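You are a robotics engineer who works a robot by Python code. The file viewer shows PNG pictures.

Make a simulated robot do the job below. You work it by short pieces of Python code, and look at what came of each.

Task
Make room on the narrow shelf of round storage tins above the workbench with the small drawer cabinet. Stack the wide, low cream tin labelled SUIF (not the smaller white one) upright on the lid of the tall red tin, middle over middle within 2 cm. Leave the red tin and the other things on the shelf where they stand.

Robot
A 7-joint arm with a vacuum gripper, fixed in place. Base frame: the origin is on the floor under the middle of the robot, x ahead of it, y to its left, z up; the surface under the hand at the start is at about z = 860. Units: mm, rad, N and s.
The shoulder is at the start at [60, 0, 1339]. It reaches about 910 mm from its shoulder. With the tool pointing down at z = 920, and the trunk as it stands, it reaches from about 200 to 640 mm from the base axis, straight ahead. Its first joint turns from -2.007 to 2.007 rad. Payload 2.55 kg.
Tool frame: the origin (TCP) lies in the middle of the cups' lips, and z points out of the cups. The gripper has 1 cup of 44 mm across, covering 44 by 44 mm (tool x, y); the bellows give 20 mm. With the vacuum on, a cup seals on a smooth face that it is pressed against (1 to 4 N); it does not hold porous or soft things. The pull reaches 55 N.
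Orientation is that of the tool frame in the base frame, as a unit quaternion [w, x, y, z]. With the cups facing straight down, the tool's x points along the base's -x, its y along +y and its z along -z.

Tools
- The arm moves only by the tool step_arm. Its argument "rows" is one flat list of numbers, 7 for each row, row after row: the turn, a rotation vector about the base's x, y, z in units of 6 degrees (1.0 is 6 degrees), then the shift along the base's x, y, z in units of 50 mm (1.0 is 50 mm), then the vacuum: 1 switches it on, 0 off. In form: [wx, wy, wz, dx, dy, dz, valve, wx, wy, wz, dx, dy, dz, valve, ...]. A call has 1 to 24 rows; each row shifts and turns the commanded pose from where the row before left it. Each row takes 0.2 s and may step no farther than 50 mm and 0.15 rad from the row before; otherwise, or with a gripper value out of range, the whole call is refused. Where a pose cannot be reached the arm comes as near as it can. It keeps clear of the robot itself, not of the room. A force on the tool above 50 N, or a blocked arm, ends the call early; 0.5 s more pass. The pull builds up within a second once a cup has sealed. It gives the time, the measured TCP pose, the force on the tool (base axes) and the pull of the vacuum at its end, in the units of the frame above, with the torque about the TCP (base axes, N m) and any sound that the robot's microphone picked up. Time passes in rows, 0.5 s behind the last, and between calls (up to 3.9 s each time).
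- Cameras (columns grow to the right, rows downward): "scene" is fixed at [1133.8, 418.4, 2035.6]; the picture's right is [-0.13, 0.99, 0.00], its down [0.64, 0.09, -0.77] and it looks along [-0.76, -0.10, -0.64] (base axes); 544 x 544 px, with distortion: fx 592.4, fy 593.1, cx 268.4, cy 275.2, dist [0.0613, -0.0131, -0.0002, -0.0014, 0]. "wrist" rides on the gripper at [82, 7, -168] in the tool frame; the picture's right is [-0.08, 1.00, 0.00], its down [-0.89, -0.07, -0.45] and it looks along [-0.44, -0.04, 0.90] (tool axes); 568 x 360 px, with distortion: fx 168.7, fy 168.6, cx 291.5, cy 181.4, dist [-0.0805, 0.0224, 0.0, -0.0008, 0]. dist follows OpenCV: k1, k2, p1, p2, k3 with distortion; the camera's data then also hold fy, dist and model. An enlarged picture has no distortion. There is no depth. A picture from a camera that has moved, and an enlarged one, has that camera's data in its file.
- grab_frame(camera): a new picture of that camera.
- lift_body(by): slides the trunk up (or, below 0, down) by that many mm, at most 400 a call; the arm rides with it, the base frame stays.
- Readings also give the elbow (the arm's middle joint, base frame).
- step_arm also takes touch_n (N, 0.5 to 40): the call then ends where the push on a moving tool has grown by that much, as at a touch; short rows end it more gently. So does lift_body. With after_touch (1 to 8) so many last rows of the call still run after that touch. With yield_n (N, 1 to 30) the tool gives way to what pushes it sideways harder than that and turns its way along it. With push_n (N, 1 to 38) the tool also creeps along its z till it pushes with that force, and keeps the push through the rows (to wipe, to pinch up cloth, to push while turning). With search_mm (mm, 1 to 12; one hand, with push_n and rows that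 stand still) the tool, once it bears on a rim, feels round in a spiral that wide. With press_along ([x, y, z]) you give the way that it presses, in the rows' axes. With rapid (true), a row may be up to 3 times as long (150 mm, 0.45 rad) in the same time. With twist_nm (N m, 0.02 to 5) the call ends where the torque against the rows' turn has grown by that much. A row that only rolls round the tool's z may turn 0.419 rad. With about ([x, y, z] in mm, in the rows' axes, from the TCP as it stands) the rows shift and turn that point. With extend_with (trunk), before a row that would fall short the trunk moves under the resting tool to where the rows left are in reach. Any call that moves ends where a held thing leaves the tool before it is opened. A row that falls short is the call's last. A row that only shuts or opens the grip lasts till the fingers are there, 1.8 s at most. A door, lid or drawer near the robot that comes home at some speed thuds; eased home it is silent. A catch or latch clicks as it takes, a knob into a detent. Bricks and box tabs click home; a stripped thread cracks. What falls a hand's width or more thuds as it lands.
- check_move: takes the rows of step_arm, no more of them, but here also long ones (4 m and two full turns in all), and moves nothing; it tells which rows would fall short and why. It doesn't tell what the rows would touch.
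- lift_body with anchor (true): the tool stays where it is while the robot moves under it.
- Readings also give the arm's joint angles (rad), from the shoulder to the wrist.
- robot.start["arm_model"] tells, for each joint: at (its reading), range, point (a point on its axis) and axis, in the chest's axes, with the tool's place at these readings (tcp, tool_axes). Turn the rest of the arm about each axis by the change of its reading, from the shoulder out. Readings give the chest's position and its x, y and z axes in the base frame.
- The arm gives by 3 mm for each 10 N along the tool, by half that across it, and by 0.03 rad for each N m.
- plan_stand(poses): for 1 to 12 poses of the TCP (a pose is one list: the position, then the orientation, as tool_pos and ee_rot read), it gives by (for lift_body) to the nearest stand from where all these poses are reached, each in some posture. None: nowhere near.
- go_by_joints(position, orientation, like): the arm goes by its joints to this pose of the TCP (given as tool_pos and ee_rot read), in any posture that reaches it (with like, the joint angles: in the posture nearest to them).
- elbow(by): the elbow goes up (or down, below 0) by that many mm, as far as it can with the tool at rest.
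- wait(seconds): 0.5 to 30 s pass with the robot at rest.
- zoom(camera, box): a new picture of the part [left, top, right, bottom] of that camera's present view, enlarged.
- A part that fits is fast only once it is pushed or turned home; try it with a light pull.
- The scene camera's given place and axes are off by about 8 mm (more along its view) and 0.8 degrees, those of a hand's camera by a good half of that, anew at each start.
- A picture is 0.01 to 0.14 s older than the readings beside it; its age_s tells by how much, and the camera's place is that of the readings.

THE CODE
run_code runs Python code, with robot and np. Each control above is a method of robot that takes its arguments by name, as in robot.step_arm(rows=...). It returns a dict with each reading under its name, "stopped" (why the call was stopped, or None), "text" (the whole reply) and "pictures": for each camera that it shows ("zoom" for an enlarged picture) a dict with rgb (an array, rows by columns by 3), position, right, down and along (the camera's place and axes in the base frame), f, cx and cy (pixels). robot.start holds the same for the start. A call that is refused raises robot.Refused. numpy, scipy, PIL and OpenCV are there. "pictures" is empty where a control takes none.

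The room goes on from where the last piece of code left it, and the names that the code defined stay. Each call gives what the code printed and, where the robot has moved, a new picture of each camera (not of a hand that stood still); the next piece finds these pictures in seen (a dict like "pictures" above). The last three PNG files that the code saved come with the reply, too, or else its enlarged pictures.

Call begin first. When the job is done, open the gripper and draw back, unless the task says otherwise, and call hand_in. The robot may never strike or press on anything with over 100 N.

Request:
begin()

```text
The code runs in /workdir/runs/start0.
time_s: 0.0
tool_pos: [430.3, -84.3, 1207.2]
ee_rot: [-0.001, 0.001, 1.0, 0.0]
force: [-0.4, -0.8, 0.0]
moment: [-0.01, 0.03, -0.02]
pull: 0.0
joint angles: [0.223, 0.122, 0.18, 1.881, 0.0, 0.958, -0.225]
elbow: [157.5, -21.2, 1633.2]
trunk travel left (down, up): [-891.0, 99.0]
chest position: [0.6, 0.9, 1339.7]
chest axes: [[1.0, 0.0, -0.0005], [0.0, 1.0, -0.0008], [0.0005, 0.0008, 1.0]]
at 0 s; pictures: scene, wrist
```

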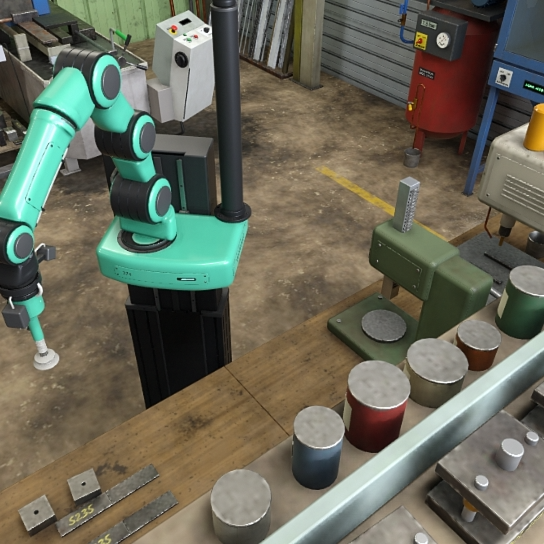

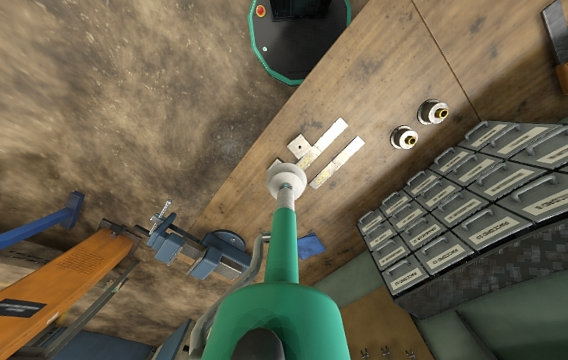

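```python
print({k:v for k,v in robot.start.items() if k!='pictures'})
for k,p in robot.start['pictures'].items(): print(k,{a:b for a,b in p.items() if a!='rgb'})
r=robot.zoom(camera='scene',box=[200,250,544,544])
r=robot.zoom(camera='scene',box=[330,290,510,470])
```

```text
{'stopped': None, 'text': 'time_s: 0.0\ntool_pos: [430.3, -84.3, 1207.2]\nee_rot: [-0.001, 0.001, 1.0, 0.0]\nforce: [-0.4, -0.8, 0.0]\nmoment: [-0.01, 0.03, -0.02]\npull: 0.0\njoint angles: [0.223, 0.122, 0.18, 1.881, 0.0, 0.958, -0.225]\nelbow: [157.5, -21.2, 1633.2]\ntrunk travel left (down, up): [-891.0, 99.0]\nchest position: [0.6, 0.9, 1339.7]\nchest axes: [[1.0, 0.0, -0.0005], [0.0, 1.0, -0.0008], [0.0005, 0.0008, 1.0]]', 'time_s': 0.0, 'tool_pos': [430.3, -84.3, 1207.2], 'ee_rot': [-0.001, 0.001, 1.0, 0.0], 'force': [-0.4, -0.8, 0.0], 'moment': [-0.01, 0.03, -0.02], 'pull': 0.0, 'joint angles': [0.223, 0.122, 0.18, 1.881, 0.0, 0.958, -0.225], 'elbow': [157.5, -21.2, 1633.2], 'trunk travel left (down, up)': [-891.0, 99.0], 'chest position': [0.6, 0.9, 1339.7], 'chest axes': [[1.0, 0.0, -0.0005], [0.0, 1.0, -0.0008], [0.0005, 0.0008, 1.0]], 'arm_model': {'at': [0.22427, 0.12252, 0.18047, 1.88077, 0.0, 0.95801, -0.22445], 'range': [[-1.95477, 1.95477], [-0.31416, 2.70526], [-0.45379, 1.65806], [0.03491, 2.56563], [-2.86234, 2.86234], [-2.00713, 0.95993], [-3.00197, 3.00197]], 'point': [[59.4, -1.0, -99.8], [59.3, -1.1, 0.2], [77.9, -5.5, 155.9], [156.8, -23.6, 295.0], [257.5, -46.6, 266.1], [429.1, -85.6, 142.5], [429.2, -85.5, 72.5]], 'axis': [[0.0005, 0.0008, -1.0], [0.2224, 0.975, 0.0009], [0.2224, 0.975, 0.0009], [0.2224, 0.975, 0.0009], [0.7978, -0.1814, -0.5749], [0.2224, 0.975, 0.001], [0.0004, 0.0009, -1.0]], 'slides': [False, False, False, False, False, False, False], 'tcp': [429.2, -85.4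, -130.5], 'tool_axes': [[-1.0, -0.0001, -0.0004], [-0.0001, 1.0, 0.0009], [0.0004, 0.0009, -1.0]]}}
scene {'position': array([1133.8,  418.4, 2035.6]), 'right': array([-0.1342,  0.991 ,  0.    ]), 'down': array([ 0.6358,  0.0861, -0.767 ]), 'along': array([-0.7601, -0.1029, -0.6416]), 'f': 592.4, 'cx': 268.4, 'cy': 275.2, 'fy': 593.1, 'dist': array([ 0.0613, -0.0131, -0.0002, -0.0014,  0.    ]), 'model': 'radial', 'age_s': 0.025}
wrist {'position': array([ 348.2,  -75.1, 1377.2]), 'right': array([ 7.81e-02,  9.97e-01, -2.00e-04]), 'down': array([ 0.8927, -0.0699,  0.445 ]), 'along': array([ 0.4437, -0.035 , -0.8955]), 'f': 168.7, 'cx': 291.5, 'cy': 181.4, 'fy': 168.6, 'dist': array([-0.0805,  0.0224,  0.    , -0.0008,  0.    ]), 'model': 'radial', 'age_s': 0.019}
at 0 s; pictures: 002_zoom.png, 003_zoom.png
```

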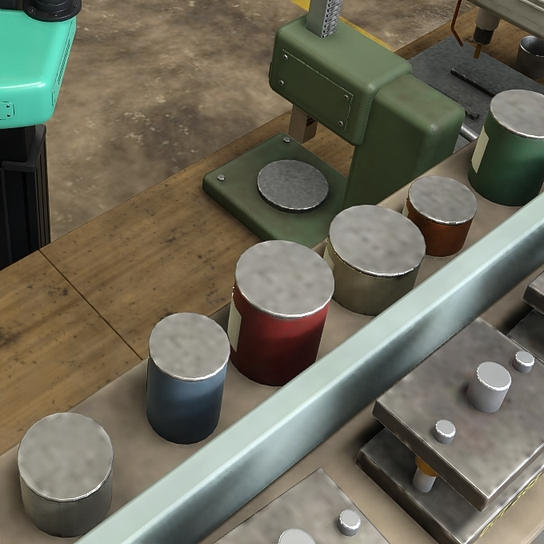

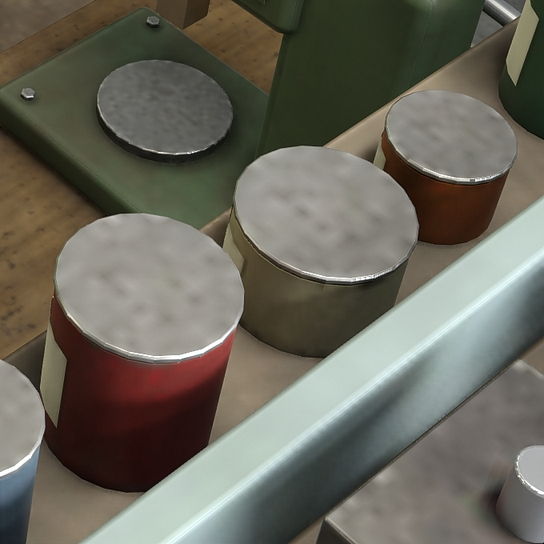

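```python
import cv2
from PIL import Image
from scipy.spatial.transform import Rotation as Rot
def ray(p,u,v):
    K=np.array([[p['f'],0,p['cx']],[0,p.get('fy',p['f']),p['cy']],[0,0,1]])
    d=p.get('dist',None)
    if d is None: d=np.zeros(5)
    x=cv2.undistortPointsIter(np.array([[[u,v]]],float),K,np.array(d,float),None,None,(3,100,1e-9))[0,0]
    r=np.array(p['along'])+x[0]*np.array(p['right'])+x[1]*np.array(p['down'])
    return r/np.linalg.norm(r)
def atz(p,u,v,z):
    r=ray(p,u,v); o=np.array(p['position']); return o+r*(z-o[2])/r[2]
def proj(p,X):
    X=np.atleast_2d(X)-np.array(p['position'])
    c=np.stack([X@np.array(p['right']),X@np.array(p['down']),X@np.array(p['along'])],1)
    K=np.array([[p['f'],0,p['cx']],[0,p.get('fy',p['f']),p['cy']],[0,0,1]])
    d=p.get('dist',None)
    if d is None: d=np.zeros(5)
    return cv2.projectPoints(c,np.zeros(3),np.zeros(3),K,np.array(d,float))[0][:,0]
S0=robot.start['pictures']['scene']; W0=robot.start['pictures']['wrist']
for z in (1200,1300,1400):
    print(z,[atz(S0,*uv,z).round() for uv in [(241,497),(318,427),(378,385),(436,360),(479,334),(527,280)]])
print([atz(S0,*uv,860).round() for uv in [(0,490),(225,365),(470,230)]])
print([atz(W0,*uv,860).round() for uv in [(360,0),(200,220),(400,290),(360,220),(480,122)]])
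Image.fromarray(W0['rgb']).resize((1136,720),Image.LANCZOS).save('w.png')
Image.fromarray(S0['rgb']).resize((1088,1088),Image.LANCZOS).save('s.png')
```

```text
1200 [array([ 666.,  314., 1200.]), array([ 526.,  420., 1200.]), array([ 421.,  521., 1200.]), array([ 346.,  628., 1200.]), array([ 266.,  716., 1200.]), array([  85.,  840., 1200.])]
1300 [array([ 722.,  326., 1300.]), array([ 598.,  420., 1300.]), array([ 507.,  508., 1300.]), array([ 441.,  603., 1300.]), array([ 370.,  681., 1300.]), array([ 211.,  789., 1300.])]
1400 [array([ 778.,  339., 1400.]), array([ 671.,  420., 1400.]), array([ 592.,  496., 1400.]), array([ 535.,  578., 1400.]), array([ 474.,  645., 1400.]), array([ 336.,  739., 1400.])]
[array([ 523., -240.,  860.]), array([119., 167., 860.]), array([-586.,  873.,  860.])]
[array([144., 102., 860.]), array([ 747., -471.,  860.]), array([1315.,  447.,  860.]), array([795., 161., 860.]), array([445., 505., 860.])]
at 0 s; pictures: w.png, s.png
```

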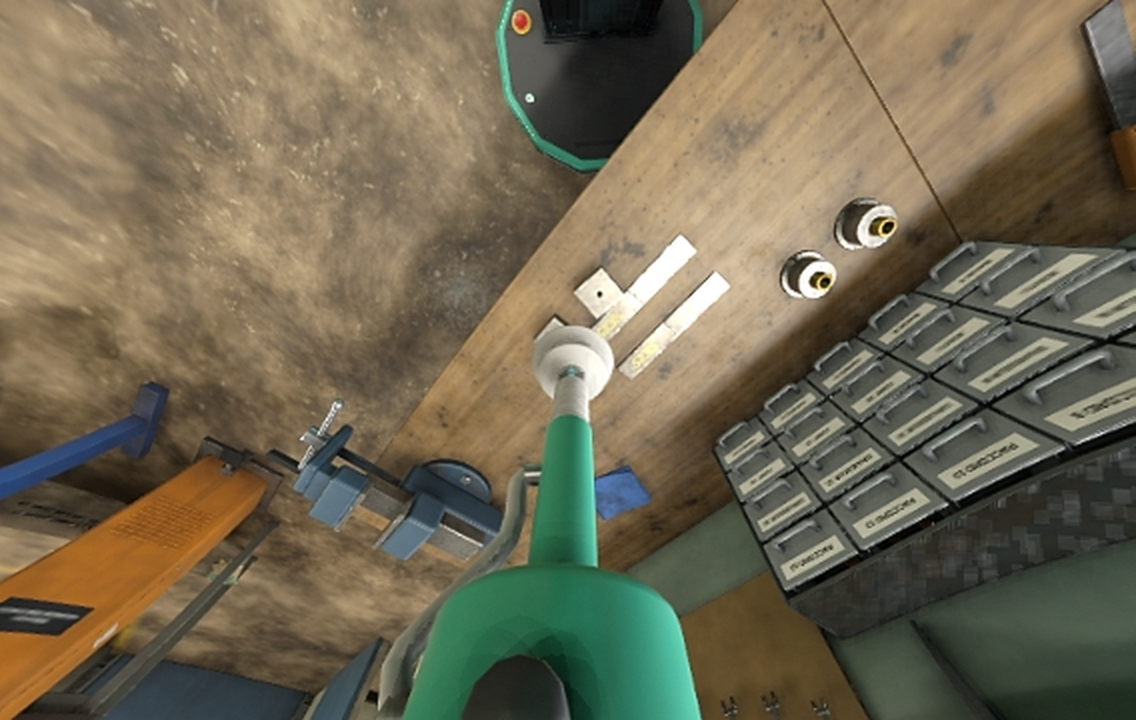

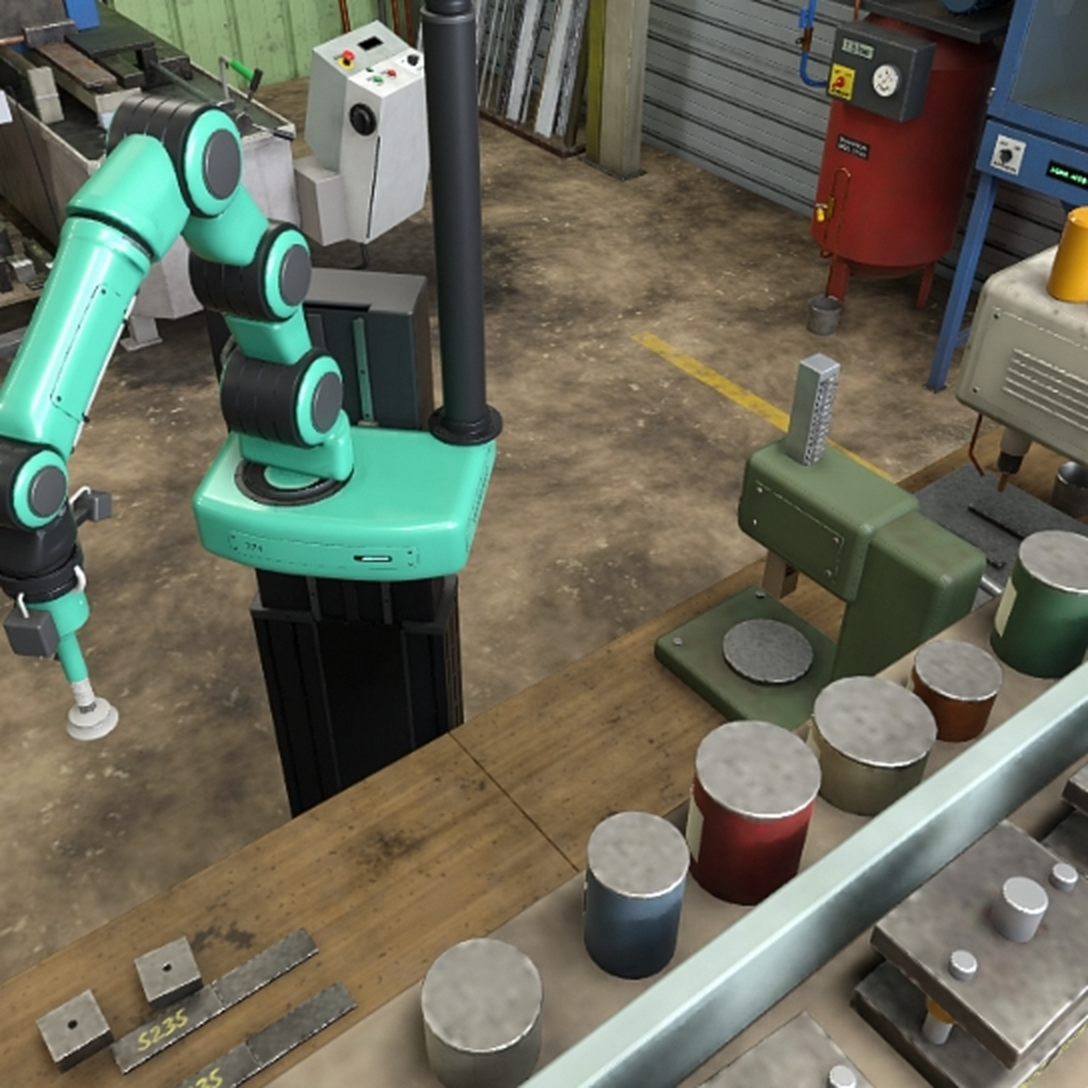

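```python
def q2R(q): return Rot.from_quat([q[1],q[2],q[3],q[0]])
def R2q(R):
    q=R.as_quat(); return [q[3],q[0],q[1],q[2]]
DOWN=q2R([0,0,1,0])
def ori(yaw,tilt,roll=0):
    return Rot.from_euler('z',yaw,degrees=True)*Rot.from_euler('y',-tilt,degrees=True)*DOWN*Rot.from_euler('z',roll,degrees=True)
last=robot.start
def mkrows(p0,R0,p1,R1,valve,step=30,astep=0.1,n=None):
    d=np.array(p1,float)-np.array(p0,float); w=(R1*R0.inv()).as_rotvec()
    if n is None: n=int(max(1,np.ceil(np.linalg.norm(d)/step),np.ceil(np.linalg.norm(w)/astep)))
    return list(map(float,np.tile(np.r_[w/n/np.radians(6),d/n/50,valve],n)))
def short(r):
    print({k:r.get(k) for k in ('stopped','tool_pos','ee_rot','force','moment','pull','joint angles','elbow')})
def mv(p1,R1=None,valve=0,step=30,astep=0.1,**kw):
    global last
    R0=q2R(last['ee_rot'])
    if R1 is None: R1=R0
    rows=mkrows(last['tool_pos'],R0,p1,R1,valve,step,astep)
    last=robot.step_arm(rows=rows,**kw); print(last['text']); return last
def chk(p1,R1=None,step=30,astep=0.1):
    R0=q2R(last['ee_rot'])
    if R1 is None: R1=R0
    r=robot.check_move(rows=mkrows(last['tool_pos'],R0,p1,R1,0,step,astep)); print(r['text']); return r
last=robot.lift_body(by=90); short(last)
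chk([400,200,1430],ori(40,50))
```

```text
{'stopped': None, 'tool_pos': [430.7, -83.6, 1297.3], 'ee_rot': [-0.002, 0.001, 1.0, 0.0], 'force': [-1.3, 0.3, 0.4], 'moment': [-0.03, 0.02, 0.0], 'pull': 0.1, 'joint angles': [0.225, 0.124, 0.178, 1.881, -0.002, 0.958, -0.225], 'elbow': [155.6, -21.8, 1725.0]}
would fall short: row 11, 12 (row 11: joint 2, 4 at its end (1 is at the shoulder); short by 26.0 mm and 0.087 rad; the last pose is in reach with the trunk moved by -100.0 mm; with extend_with the robot looks for a place from which the rows are in reach)
at 2 s; pictures: scene, wrist
```

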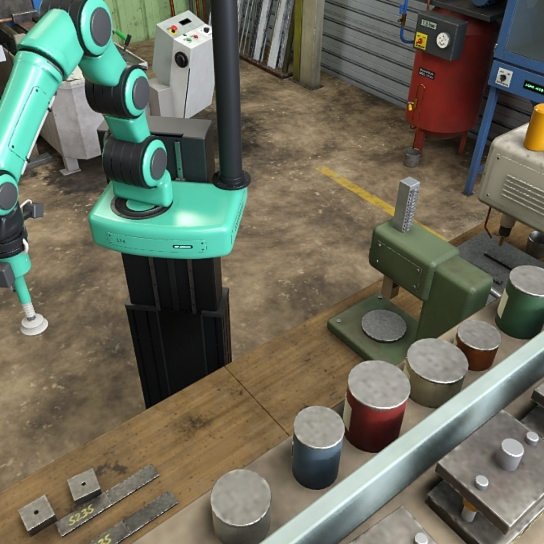

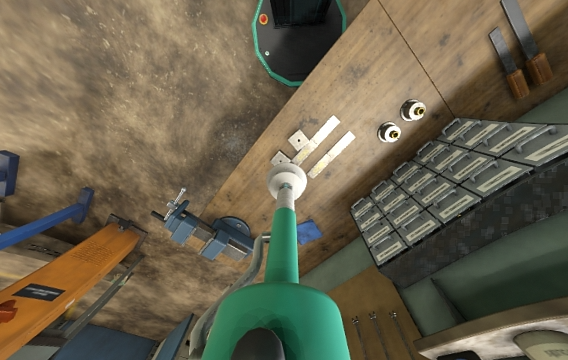

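```python
for p,o in [([480,130,1450],ori(20,45)),([470,180,1450],ori(25,40)),([470,150,1420],ori(20,35))]:
    chk(p,o)
print(atz(seen['wrist'],470,335,1300),atz(seen['wrist'],470,335,1350),ray(seen['wrist'],470,335),seen['wrist']['position'])
```

```text
every row is in reach
every row is in reach
every row is in reach
[ 854.06417942  295.01261184 1300.        ] [ 701.69402288  183.1040489  1350.        ] [ 0.77918375  0.57227305 -0.25568778] [ 348.5  -76.3 1465.9]
at 2 s; pictures: scene, wrist
```

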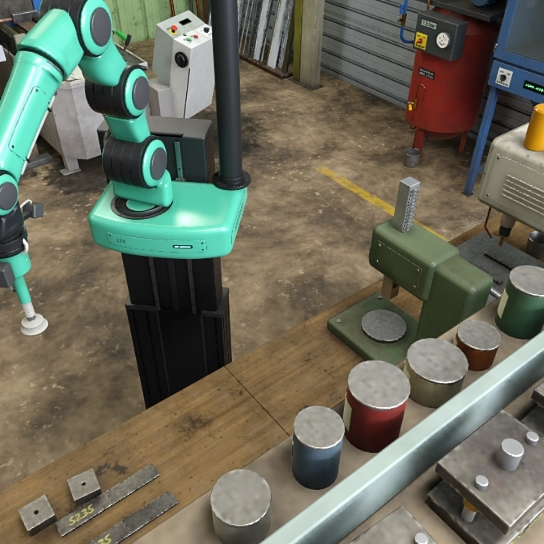

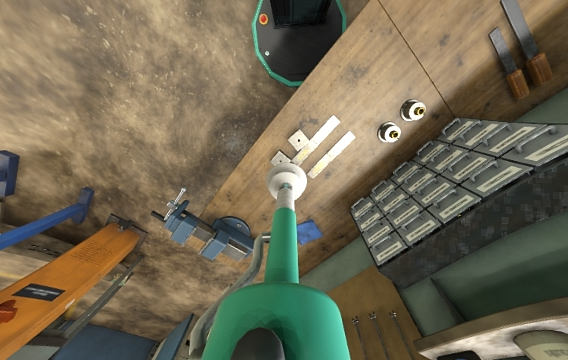

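```python
mv([480,130,1450],ori(20,45))
```

```text
time_s: 4.6
tool_pos: [478.6, 128.4, 1452.2]
ee_rot: [0.379, -0.161, 0.909, 0.066]
force: [0.3, -1.1, 0.7]
moment: [-0.01, 0.0, -0.02]
pull: 0.1
joint angles: [-0.248, -0.328, 0.056, 2.271, 0.202, 0.363, -0.26]
elbow: [2.3, -16.3, 1740.5]
joints allow a turn about the tool's z of: [3.316, -2.793]
trunk travel left (down, up): [-981.0, 9.0]
chest position: [-0.7, 1.7, 1433.0]
chest axes: [[1.0, 0.0, 0.0002], [0.0, 1.0, -0.0012], [-0.0002, 0.0012, 1.0]]
at 5 s; pictures: scene, wrist
```

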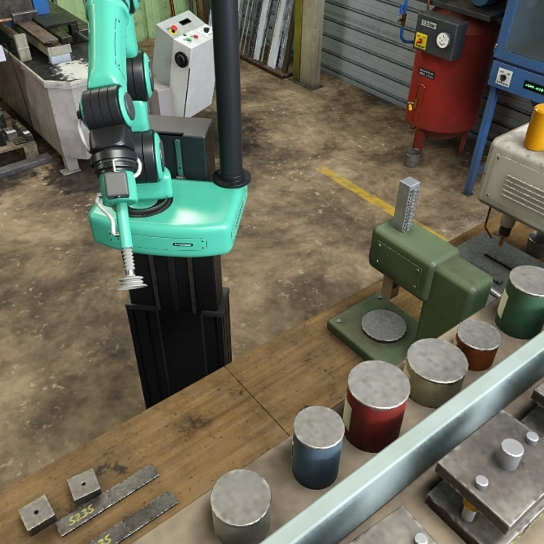

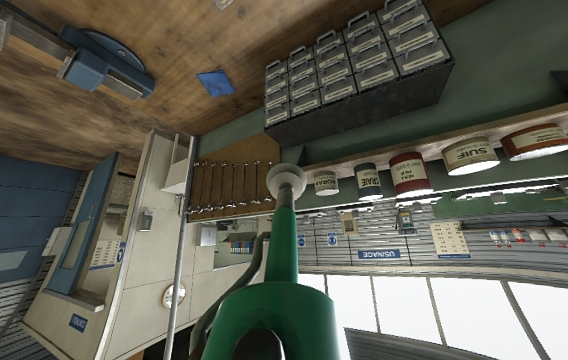

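```python
W1=seen['wrist']; S1=seen['scene']
z1=robot.zoom(camera='wrist',box=[300,110,450,220])['pictures']['zoom']
z2=robot.zoom(camera='wrist',box=[378,110,528,220])['pictures']['zoom']
print({a:b for a,b in z2.items() if a!='rgb'}, z2['rgb'].shape)
print(W1['position'])
```

```text
{'position': array([ 309.9,   73.7, 1512.3]), 'right': array([-0.2887,  0.9559,  0.0542]), 'down': array([0.316 , 0.0417, 0.9478]), 'along': array([ 0.9038,  0.2907, -0.3141]), 'f': 511.0, 'cx': -235.4, 'cy': 231.9, 'age_s': 0.038} (357, 568, 3)
[ 309.9   73.7 1512.3]
at 5 s; pictures: 013_zoom.png, 014_zoom.png
```

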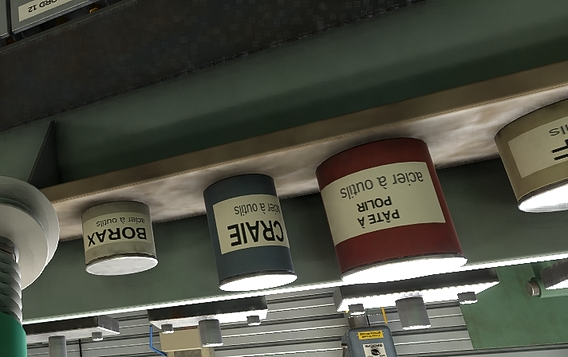

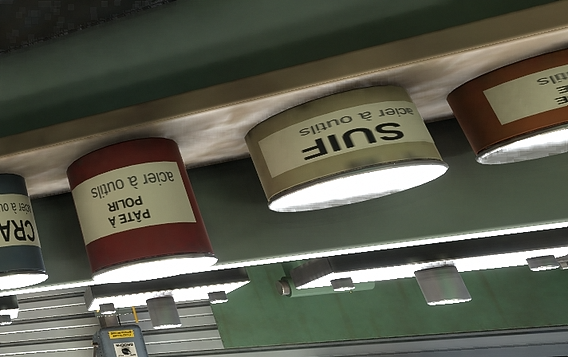

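```python
def tri(obs):
    A=np.zeros((3,3));b=np.zeros(3);L=[]
    for p,u,v in obs:
        r=ray(p,u,v);o=np.array(p['position']);M=np.eye(3)-np.outer(r,r);A+=M;b+=M@o;L.append((M,o))
    X=np.linalg.solve(A,b); return X,[round(float(np.linalg.norm(M@(X-o))),1) for M,o in L]
print('red',tri([(S1,378.5,385),(z2,154,268)]))
print('suif',tri([(S1,436.5,360),(z2,358,186)]))
print('blue',tri([(S1,318.5,427),(z1,258,282)]))
print('borax',tri([(S1,241,497),(z1,121,265)]))
```

```text
red (array([ 606.88296715,  496.79348517, 1423.78121177]), [4.8, 4.8])
suif (array([ 512.54958779,  585.97719224, 1384.36499524]), [5.9, 5.9])
blue (array([ 682.87605292,  422.39725392, 1419.56818372]), [2.9, 2.9])
borax (array([ 768.81262234,  336.79218919, 1383.50330313]), [0.3, 0.3])
at 5 s; pictures: none, as the robot has not moved
```

```python
def ps(p,R): 
    r=robot.plan_stand(poses=[list(map(float,p))+list(map(float,R2q(R)))]); return r['text']
for t in (0,10,20,30):
    print(t,ps([513,586,1384],ori(52,t)),'|',ps([607,497,1490],ori(42,t)))
n=np.array([np.cos(np.radians(47)),np.sin(np.radians(47)),0])
print('side',robot.plan_stand(poses=[list(map(float,p))+list(map(float,R2q(ori(47,90)))) for p in (np.array([513,586,1354])-50*n,np.array([513,586,1354])-130*n,np.array([607,497,1490])-50*n,np.array([607,497,1455])-130*n)])['text'])
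chk([370,430,1450],ori(48,70))
```

```text
0 by: None | by: None
10 by: None | by: None
20 by: None | by: None
30 by: None | by: None
side by: 0.0
every row is in reach
at 5 s; pictures: scene, wrist
```

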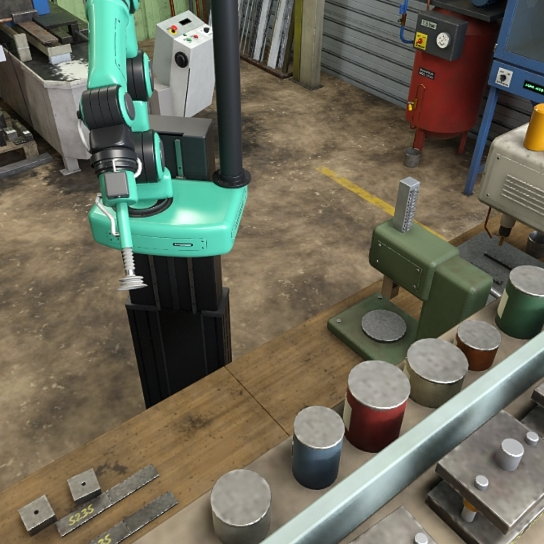

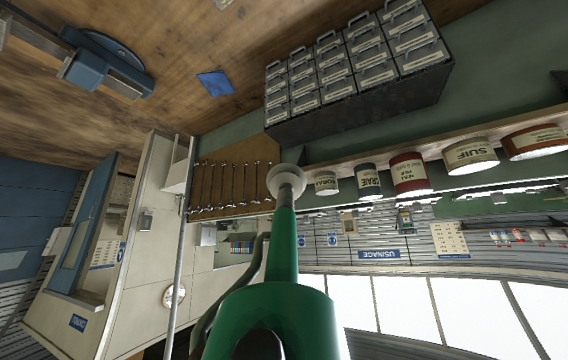

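```python
r=chk([440,415,1490],ori(46,60))
if 'every row' in r['text']:
    mv([440,415,1490],ori(46,60))
```

```text
every row is in reach
time_s: 7.5
tool_pos: [440.3, 414.9, 1489.6]
ee_rot: [0.459, -0.339, 0.798, 0.195]
force: [-0.1, 0.3, -0.2]
moment: [-0.03, -0.01, 0.01]
pull: 0.1
joint angles: [-0.841, -0.141, 0.248, 1.958, -0.757, 0.044, 0.777]
elbow: [77.7, 23.6, 1746.9]
joints allow a turn about the tool's z of: [2.793, -4.189]
trunk travel left (down, up): [-985.0, 5.0]
chest position: [-0.6, 3.4, 1438.8]
chest axes: [[1.0, 0.0, 0.0001], [0.0, 1.0, -0.0019], [-0.0001, 0.0019, 1.0]]
at 7 s; pictures: scene, wrist
```

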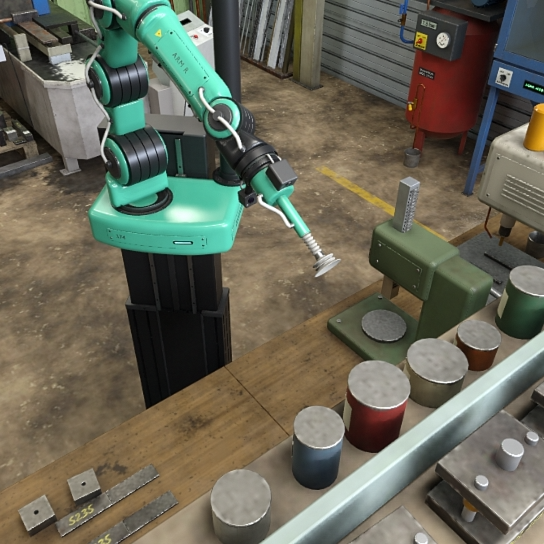

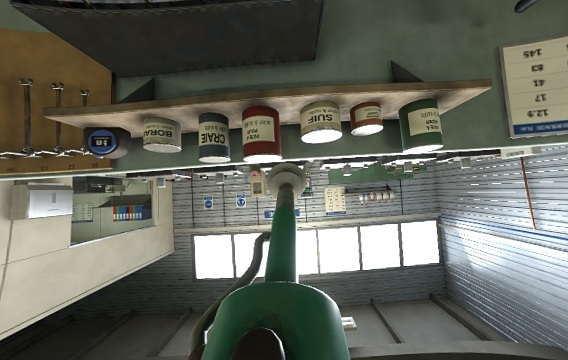

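```python
W2=seen['wrist']; S2=seen['scene']; L2=last
z3=robot.zoom(camera='wrist',box=[230,85,360,170])['pictures']['zoom']
zs=robot.zoom(camera='scene',box=[335,320,475,460])['pictures']['zoom']
zc=robot.zoom(camera='scene',box=[275,205,365,295])['pictures']['zoom']
def big(p,name,s=2):
    im=Image.fromarray(p['rgb']); im.resize((im.width*s,im.height*s),Image.BICUBIC).save(name)
big(z3,'a.png'); big(zs,'b.png'); big(zc,'c.png',1)
print(proj(zc,last['tool_pos']))
```

```text
[[325.58762596 332.53677668]]
at 7 s; pictures: a.png, b.png, c.png
```

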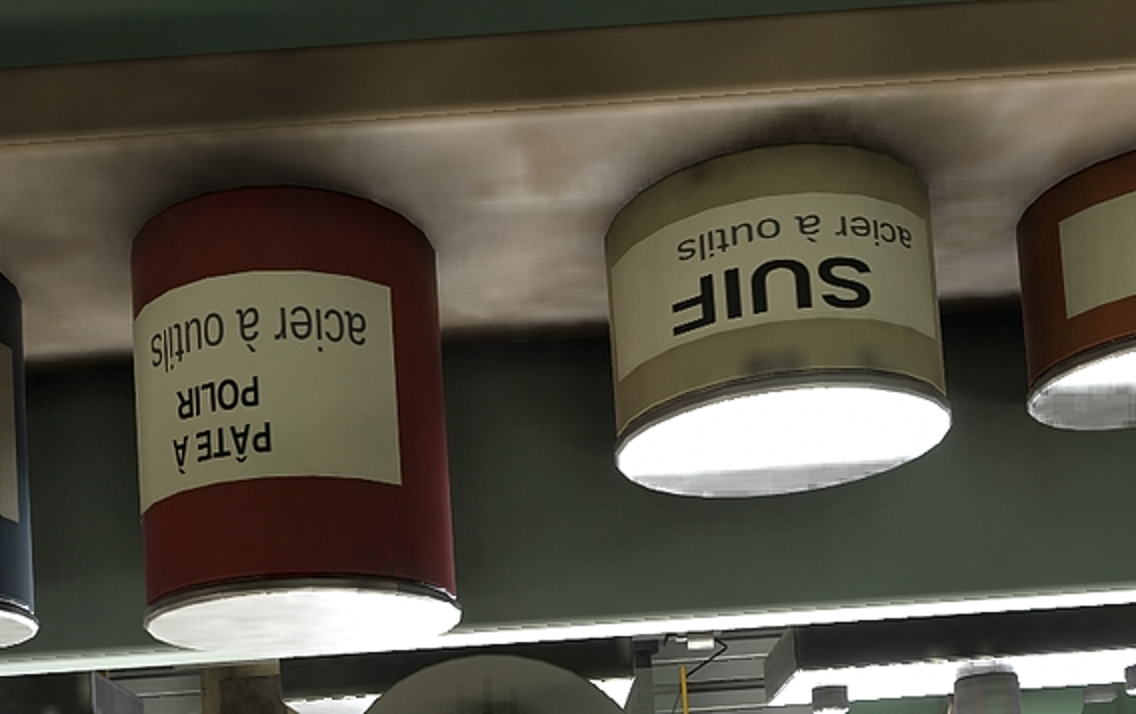

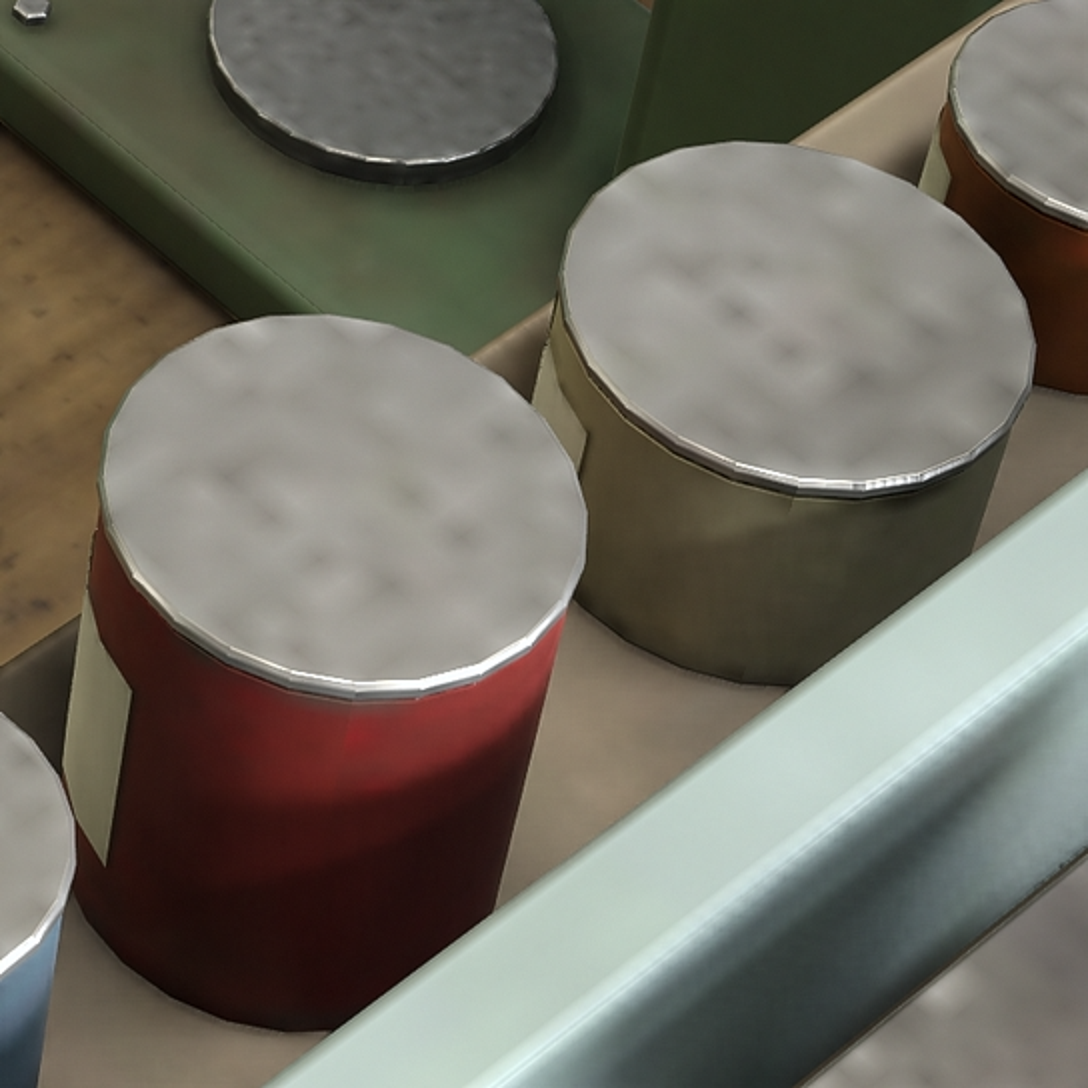

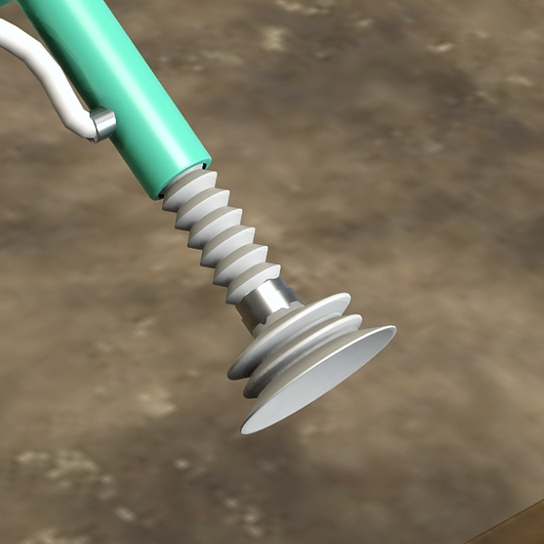

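```python
cupobs=[(zc,(319,380),np.array(L2['tool_pos']))]
p=np.array([513,586,1400])-160*n
r=chk(p,ori(47,90))
if 'every row' in r['text']:
    mv(p,ori(47,90))
    L3=last
    def zoomat(cam,base,X,half,hy=None):
        u,v=proj(base,X)[0]; hy=hy or half
        return robot.zoom(camera=cam,box=[int(u-half),int(v-hy),int(u-half)+2*half,int(v-hy)+2*hy])['pictures']['zoom']
    zc3=zoomat('scene',S0,last['tool_pos'],45)
    z4=robot.zoom(camera='wrist',box=[180,130,380,256])['pictures']['zoom']
    big(z4,'a.png'); big(zc3,'c.png',1); print(proj(zc3,last['tool_pos']))
```

```text
would fall short: row 1, 2, 3, 4, 5, 6 (row 1: joint 2 at its end (1 is at the shoulder); short by 14.0 mm and 0.07 rad; another posture of the arm reaches the last pose; with extend_with the robot looks for a place from which the rows are in reach)
at 7 s; pictures: scene, wrist
```

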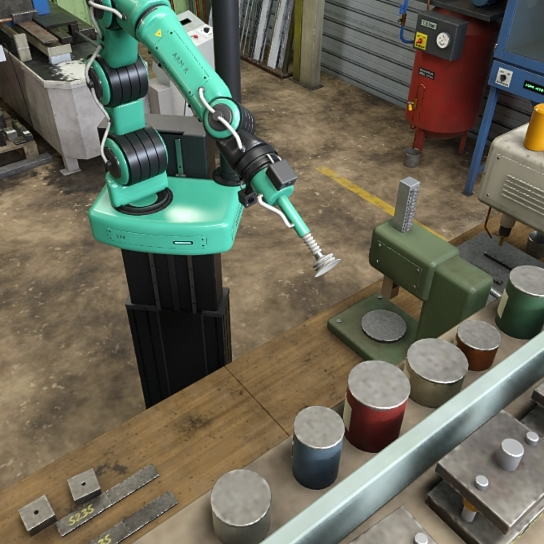

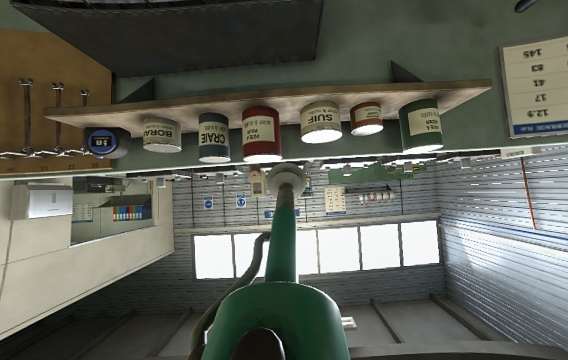

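```python
from scipy.optimize import least_squares
AM=robot.start['arm_model']
def fk(q,chest):
    R=Rot.identity(); t=np.zeros(3); pts=[]
    for i in range(7):
        a=np.array(AM['axis'][i]); a/=np.linalg.norm(a); p=np.array(AM['point'][i])
        pts.append(R.apply(p)+t+chest)
        Ri=Rot.from_rotvec(a*(q[i]-AM['at'][i])); ti=p-Ri.apply(p)
        t=R.apply(ti)+t; R=R*Ri
    return R.apply(AM['tcp'])+t+chest, R*Rot.from_matrix(np.array(AM['tool_axes']).T), pts
def ik(p,R,chest,q0):
    lo,hi=np.array(AM['range']).T
    def f(q):
        P,Q,_=fk(q,chest); return np.r_[P-p,300*(Q*R.inv()).as_rotvec(),0.5*(q-q0)]
    s=least_squares(f,np.clip(q0,lo+1e-3,hi-1e-3),bounds=(lo,hi)); return s.x.round(3),np.linalg.norm(s.fun[:6]).round(2)
ch=np.array(last['chest position']); print(fk(last['joint angles'],ch)[0],last['tool_pos'])
q0=np.array([-0.9,0.1,0.3,2.0,0,-0.8,0])
def nn(y): return np.array([np.cos(np.radians(y)),np.sin(np.radians(y)),0])
for P,y in [(np.array([513,586,1400])-160*nn(50),50),(np.array([513,586,1350])-100*nn(50),50),(np.array([513,586,1350])-45*nn(50),50),(np.array([513,586,1490])-45*nn(50),50),(np.array([607,497,1490])-45*nn(44),44),(np.array([607,497,1455])-130*nn(44),44)]:
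    print(P.round(),ik(P,ori(y,90),ch,q0))
```

```text
[ 439.26382957  415.26868281 1491.47296399] [440.3, 414.9, 1489.6]
[ 410.  463. 1400.] (array([-0.962,  0.227,  0.502,  2.067,  0.094, -1.225, -0.032]), np.float64(0.0))
[ 449.  509. 1350.] (array([-0.947,  0.499,  0.479,  1.814,  0.079, -1.222, -0.027]), np.float64(0.0))
[ 484.  552. 1350.] (array([-0.937,  0.639,  0.391,  1.64 ,  0.073, -1.1  , -0.033]), np.float64(0.0))
[ 484.  552. 1490.] (array([-0.937,  0.357,  0.274,  1.741,  0.09 , -0.802, -0.063]), np.float64(0.0))
[ 575.  466. 1490.] (array([-0.709,  0.353,  0.275,  1.745, -0.082, -0.803,  0.057]), np.float64(0.0))
[ 513.  407. 1455.] (array([-0.694,  0.173,  0.395,  2.029, -0.087, -1.027,  0.045]), np.float64(0.0))
at 7 s; pictures: none, as the robot has not moved
```

```python
P=np.array([513,586,1460])-190*nn(50)
q1,e=ik(P,ori(50,90),ch,q0); print(P,q1,e)
qa=np.array(last['joint angles'])
for s in np.linspace(0,1,6):
    X=fk(qa+(q1-qa)*s,ch)[0]; print(X.round(), round(X@nn(45.8)))
print('tin fronts at',np.array([513,586,0])@nn(45.8)-45)
last=robot.go_by_joints(position=list(map(float,P)),orientation=list(map(float,R2q(ori(50,90)))),like=list(map(float,q1))); print(last['text'])
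```

```text
[ 390.87035416  440.45155581 1460.        ] [-0.971  0.007  0.425  2.228  0.111 -1.091 -0.052] 0.0
[ 439.  415. 1491.] 604
[ 405.  452. 1471.] 607
[ 383.  474. 1462.] 607
[ 375.  480. 1460.] 605
[ 380.  468. 1460.] 600
[ 391.  440. 1460.] 588
tin fronts at 732.7553138475745
time_s: 9.6
tool_pos: [390.8, 441.6, 1461.3]
ee_rot: [0.642, -0.298, 0.64, 0.298]
force: [0.2, -0.9, 0.8]
moment: [-0.02, 0.0, 0.03]
pull: 0.0
joint angles: [-0.976, -0.021, 0.461, 2.211, 0.119, -1.086, -0.056]
elbow: [113.4, 80.1, 1723.7]
trunk travel left (down, up): [-991.0, -1.0]
chest position: [0.7, 2.5, 1439.8]
chest axes: [[1.0, 0.0, 0.0], [0.0, 1.0, -0.002], [0.0, 0.002, 1.0]]
at 10 s; pictures: scene, wrist
```

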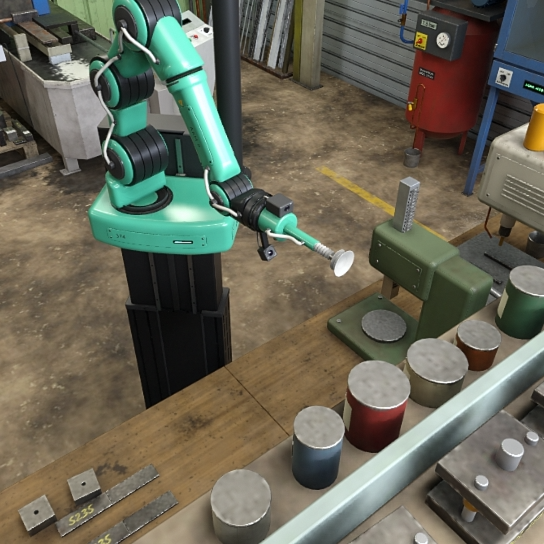

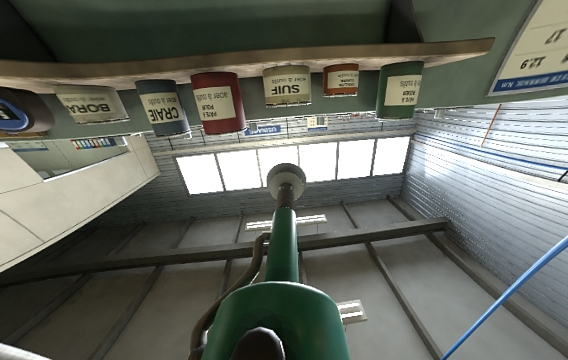

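```python
L3=last; W3=seen['wrist']
def zoomat(cam,base,X,half,hy=None):
    u,v=proj(base,X)[0]; hy=hy or half
    return robot.zoom(camera=cam,box=[int(u-half),int(v-hy),int(u-half)+2*half,int(v-hy)+2*hy])['pictures']['zoom']
zc3=zoomat('scene',S0,last['tool_pos'],45)
z4=robot.zoom(camera='wrist',box=[180,50,325,142])['pictures']['zoom']
zw=robot.zoom(camera='wrist',box=[240,150,335,210])['pictures']['zoom']
big(z4,'a.png'); big(zc3,'c.png',1); big(zw,'b.png',1); print(proj(zc3,last['tool_pos']),proj(zw,last['tool_pos']),W3['position'])
```

```text
[[275.53897041 272.80102057]] [[315.30732809 173.31934235]] [ 278.   315.8 1379.9]
at 10 s; pictures: a.png, c.png, b.png
```

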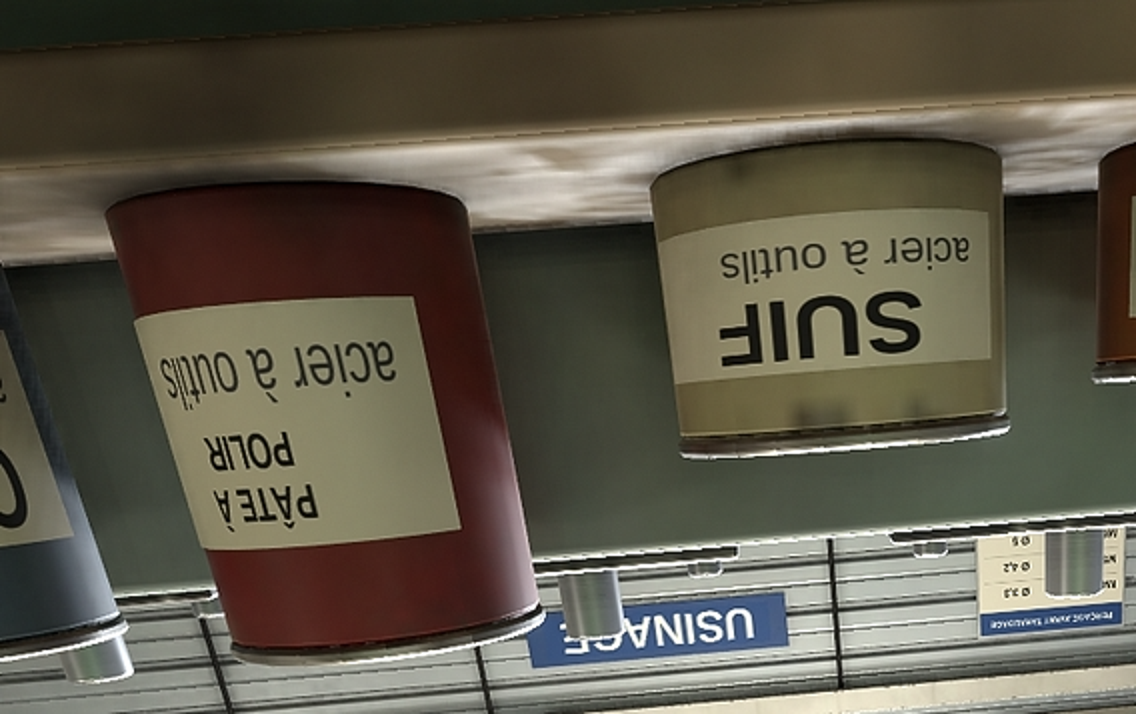

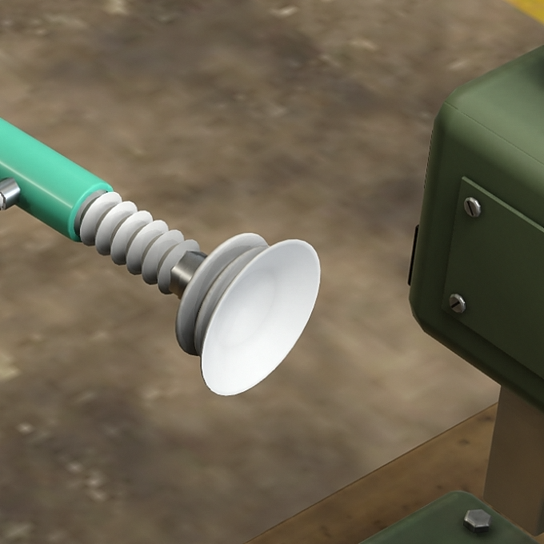

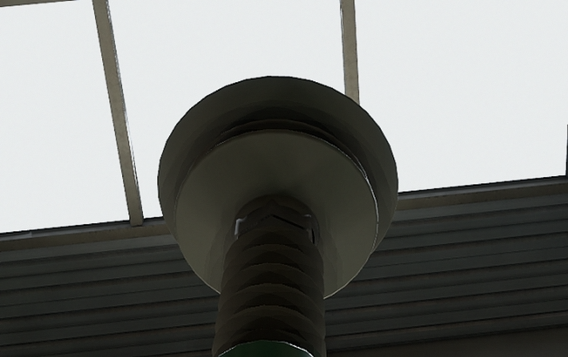

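```python
def h(pts): return (np.array(pts,float)+0.5)/2-0.5
def corr(p,e):
    # e: rotation (cam axes), shift (cam axes)
    M=np.stack([p['right'],p['down'],p['along']],1).astype(float)
    U,_,Vt=np.linalg.svd(M); M=U@Vt
    M2=M@Rot.from_rotvec(e[:3]).as_matrix(); q=dict(p)
    q['right'],q['down'],q['along']=M2.T; q['position']=np.array(p['position'])+M@e[3:6]; return q
TH=np.linspace(0,2*np.pi,181)
def circ(c,r,R=None):
    P=np.stack([r*np.cos(TH),r*np.sin(TH),0*TH],1)
    if R is not None: P=R.apply(P)
    return P+np.array(c)
def dcurve(C,pts):
    A=C[:-1];B=C[1:];D=B-A; out=[]
    for p in pts:
        t=np.clip(((p-A)*D).sum(1)/(D*D).sum(1),0,1); E=p-(A+t[:,None]*D); d=np.linalg.norm(E,axis=1); i=d.argmin()
        out.append(d[i]*np.sign(D[i,0]*E[i,1]-D[i,1]*E[i,0]))
    return np.array(out)
def dside(p,c,r,pts):
    out=[]
    for u,v in pts:
        d=ray(p,u,v); o=np.array(p['position']); dd=d[:2]/np.linalg.norm(d[:2]); w=np.array(c[:2])-o[:2]
        dist=abs(dd[0]*w[1]-dd[1]*w[0]); rng=(w@dd)/np.linalg.norm(d[:2])
        out.append((dist-r)*p['f']/rng)
    return np.array(out)
OBS=[
 ('w',z3,'s','top',h([(617,462),(640,484),(700,495),(760,496),(830,487),(900,465),(940,440),(880,387),(820,384),(750,391),(690,409)])),
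 ('w',z3,'s','bot',h([(640,192),(700,164),(760,148),(820,143),(880,153),(915,170)])),
 ('w',z3,'s','side',h([(605,250),(615,420),(930,200),(945,385)])),
 ('w',z3,'r','top',h([(180,645),(430,598),(370,589),(300,587),(220,596),(170,610)])),
 ('w',z3,'r','bot',h([(160,212),(200,194),(260,185),(320,188),(380,205),(420,230)])),
 ('w',z3,'r','side',h([(132,260),(146,590),(437,270),(456,580)])),
 ('w',z4,'s','bot',h([(680,167),(740,150),(800,142),(880,138),(950,141),(990,149)])),
 ('w',z4,'s','side',h([(652,200),(679,425),(1002,170),(1006,400)])),
 ('w',z4,'s','top',h([(760,458),(850,452),(940,443)])),
 ('w',z4,'r','bot',h([(140,195),(200,185),(290,181),(380,183),(440,192)])),
 ('w',z4,'r','side',h([(109,230),(231,630),(470,220),(538,595)])),
 ('w',z4,'r','top',h([(300,666),(380,662),(460,650)])),
 ('w',z2,'s','top',np.array([(290,212),(330,208),(380,196),(420,183),(400,166),(350,173),(300,190)],float)),
 ('w',z2,'s','bot',np.array([(270,115),(310,98),(360,86),(390,85)],float)),
 ('w',z2,'s','side',np.array([(248,145),(267,196),(412,101),(441,155)],float)),
 ('w',z2,'r','bot',np.array([(85,153),(120,141),(155,137)],float)),
 ('w',z2,'r','side',np.array([(68,180),(92,270),(180,152),(212,248)],float)),
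 ('s',zs,'s','top',h([(566,240),(600,190),(660,155),(740,141),(830,152),(920,190),(990,250),(1028,320),(1030,390),(990,440),(900,476),(800,478),(700,447),(620,395),(570,320)])),
 ('s',zs,'s','bot',h([(600,621),(660,661),(720,680),(770,686)])),
 ('s',zs,'s','side',h([(1003,450),(975,545)])),
 ('s',zs,'r','top',h([(108,430),(140,375),(200,335),(290,314),(380,323),(470,358),(545,420),(583,500),(580,570),(540,625),(450,671),(360,683),(260,660),(170,605),(115,530)])),
 ('s',zs,'r','bot',h([(100,940),(160,990),(230,1021),(300,1031)])),
 ('s',zs,'r','side',h([(565,630),(498,895),(92,550)])),
]
# cup outlines by threshold
g=zw['rgb'].mean(2); cupw=[]
for a in np.radians(np.linspace(-175,-15,12)):
    rr=np.arange(90,150,0.25); u=278+rr*np.cos(a); v=190+rr*np.sin(a)
    from scipy.ndimage import map_coordinates
    s=map_coordinates(g,[v,u],order=1); i=np.argmax(s>130)
    if s[i]>130: cupw.append((u[i],v[i]))
cupw=np.array(cupw); print(cupw.round())
CUPS=[('w',zw,L3,cupw),
      ('s',zc3,L3,np.array([(298,239),(320,262),(315,303),(285,357),(250,387),(225,395),(202,370),(209,320),(240,273),(270,247)],float)),
      ('s',zc,L2,np.array([(241,432),(396,328),(330,394),(280,422),(375,358),(310,367)],float))]
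def unpack(x): return x[:6],x[6:12],dict(s=x[12:16],r=x[16:20]),x[20]
def res(x,verbose=False):
    ew,es,T,zb=unpack(x); out=[]
    for cam,p,t,kind,pts in OBS:
        q=corr(p,ew if cam=='w' else es); cx,cy,r,zt=T[t]
        if kind=='top': d=dcurve(proj(q,circ([cx,cy,zt],r+0.3)),pts)
        elif kind=='bot': d=dcurve(proj(q,circ([cx,cy,zb],r)),pts)
        else: d=dside(q,[cx,cy],r,pts)
        if verbose: print(cam,t,kind,d.round(1))
        out.append(d/1.5)
    for cam,p,L,pts in CUPS:
        q=corr(p,ew if cam=='w' else es)
        d=dcurve(proj(q,circ(L['tool_pos'],22,q2R(L['ee_rot']))),pts)
        if verbose: print(cam,'cup',d.round(1))
        out.append(d/3)
    out+= [ew[:3]/0.006,ew[3:]/4,es[:3]/0.01,es[3:]/7]
    return np.concatenate(out)
x0=np.r_[np.zeros(12),513,586,44,1380,607,497,43,1420,1310]
sol=least_squares(res,x0,loss='soft_l1',x_scale=np.r_[[.01]*3,[5]*3,[.01]*3,[5]*3,[5]*9]); np.set_printoptions(suppress=True,linewidth=150)
res(sol.x,True); print(unpack(sol.x.round(4)))
```

```text
[[157. 179.]
 [163. 149.]
 [177. 122.]
 [199. 100.]
 [225.  85.]
 [254.  77.]
 [283.  76.]
 [311.  80.]
 [338.  91.]
 [363. 108.]
 [382. 131.]
 [394. 159.]]
w s top [ 0.2 -0.7 -1.1 -0.4  0.1 -0.2 -0.4  0.2  1.1  1.6  0.2]
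w s bot [-0.3 -1.4 -1.1 -0.7 -1.  -0.1]
w s side [-0.5  0.3  0.3 -0.2]
w r top [-0.2  0.5  0.6  0.9 -0.  -1. ]
w r bot [-0.3  0.2 -0.  -0.2 -1.  -1.1]
w r side [-0.1  0.  -0.2 -0.1]
w s bot [-0.3  0.9  0.7  0.1 -0.5 -0.6]
w s side [-0.2  0.5  0.2  0.1]
w s top [-2.1 -2.3 -1.8]
w r bot [0.7 1.1 0.6 0.8 0.4]
w r side [ 0.2 -0.9  0.2 -0.2]
w r top [-0.1 -1.1 -1. ]
w s top [ 0.8  1.4  0.3 -0.2 -0.6  1.9 -0.5]
w s bot [ 0.7  1.4  0.5 -1.4]
w s side [-1.2 -0.7  0.2  0.4]
w r bot [ 1.1  0.7 -0.4]
w r side [-0.2 -0.5  0.3 -0.3]
s s top [ 1.1  0.2 -0.1 -0.  -0.1 -0.4 -0.9 -0.2  2.7  1.  -1.  -0.5 -0.5  0.8  0.6]
s s bot [-1.2  0.5 -0.1 -0.7]
s s side [-0.1  0.9]
s r top [ 0.5  0.7 -0.2 -0.4 -1.1 -0.9 -0.1  0.4  1.6 -0.3 -1.5  0.3 -0.1 -0.1  0. ]
s r bot [ 0.7 -0.  -0.2 -0.8]
s r side [1.7 0.  0.3]
w cup [-2.9 -1.5 -0.8  0.1  0.1  0.8  0.7  0.   0.1 -0.5 -1.3 -2.4]
s cup [ 2.4  0.8 -0.4 -0.9 -1.4  0.7  3.1  4.9  2.9  2.7]
s cup [-0.9  6.8  7.1  4.4  6.5 -1.5]
(array([ 0.0046,  0.0048, -0.0052,  6.2447, -1.5322,  0.775 ]), array([ 0.0067,  0.0101,  0.0035, -4.2942, -6.4072, 15.2522]), {'s': array([ 503.5739,  584.2483,   42.4138, 1387.8899]), 'r': array([ 592.9357,  494.2913,   39.7881, 1426.5288])}, np.float64(1328.9752))
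at 10 s; pictures: none, as the robot has not moved
```

```python
ew,es,T,zb=unpack(sol.x)
YAW=48; N=nn(YAW); RG=ori(YAW,90)
cs=np.array([T['s'][0],T['s'][1],0]); rs=T['s'][2]
pre=cs-(rs+35)*N+[0,0,zb+28.5]
pre0=cs-(rs+70)*N+[0,0,1420]
chk(pre0,RG); mv(pre0,RG,step=20)
L4=last; z5=robot.zoom(camera='wrist',box=[170,70,340,178])['pictures']['zoom']
r=chk(pre,RG)
if 'every row' in r['text']: mv(pre,RG,step=15)
L5=last
z6=robot.zoom(camera='wrist',box=[190,120,350,222])['pictures']['zoom']
zs6=robot.zoom(camera='scene',box=[340,290,480,430])['pictures']['zoom']
big(z5,'a.png'); big(z6,'b.png'); big(zs6,'c.png'); print(pre)
```

```text
every row is in reach
time_s: 11.1
tool_pos: [429.0, 500.2, 1419.8]
ee_rot: [0.646, -0.29, 0.645, 0.286]
force: [0.2, 0.5, -0.2]
moment: [0.02, -0.02, -0.06]
pull: 0.0
joint angles: [-1.005, 0.236, 0.468, 1.943, 0.187, -1.082, -0.091]
elbow: [151.3, 137.2, 1680.6]
joints allow a turn about the tool's z of: [2.967, -2.793]
trunk travel left (down, up): [-984.0, 5.0]
chest position: [-0.1, 3.0, 1432.1]
chest axes: [[1.0, 0.0, -0.0002], [0.0, 1.0, -0.0027], [0.0002, 0.0027, 1.0]]
every row is in reach
time_s: 13.3
tool_pos: [451.1, 525.8, 1357.3]
ee_rot: [0.644, -0.285, 0.648, 0.29]
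force: [-0.1, -0.7, 0.5]
moment: [0.0, -0.01, -0.01]
pull: 0.0
joint angles: [-0.993, 0.463, 0.501, 1.754, 0.169, -1.152, -0.059]
elbow: [181.6, 183.7, 1632.6]
joints allow a turn about the tool's z of: [2.967, -2.793]
trunk travel left (down, up): [-984.0, 5.0]
chest position: [0.0, 2.8, 1432.1]
chest axes: [[1.0, 0.0, -0.0003], [0.0, 1.0, -0.0026], [0.0003, 0.0026, 1.0]]
[ 451.77392347  526.71859718 1357.47523558]
at 13 s; pictures: scene, wrist, a.png, b.png, c.png
```

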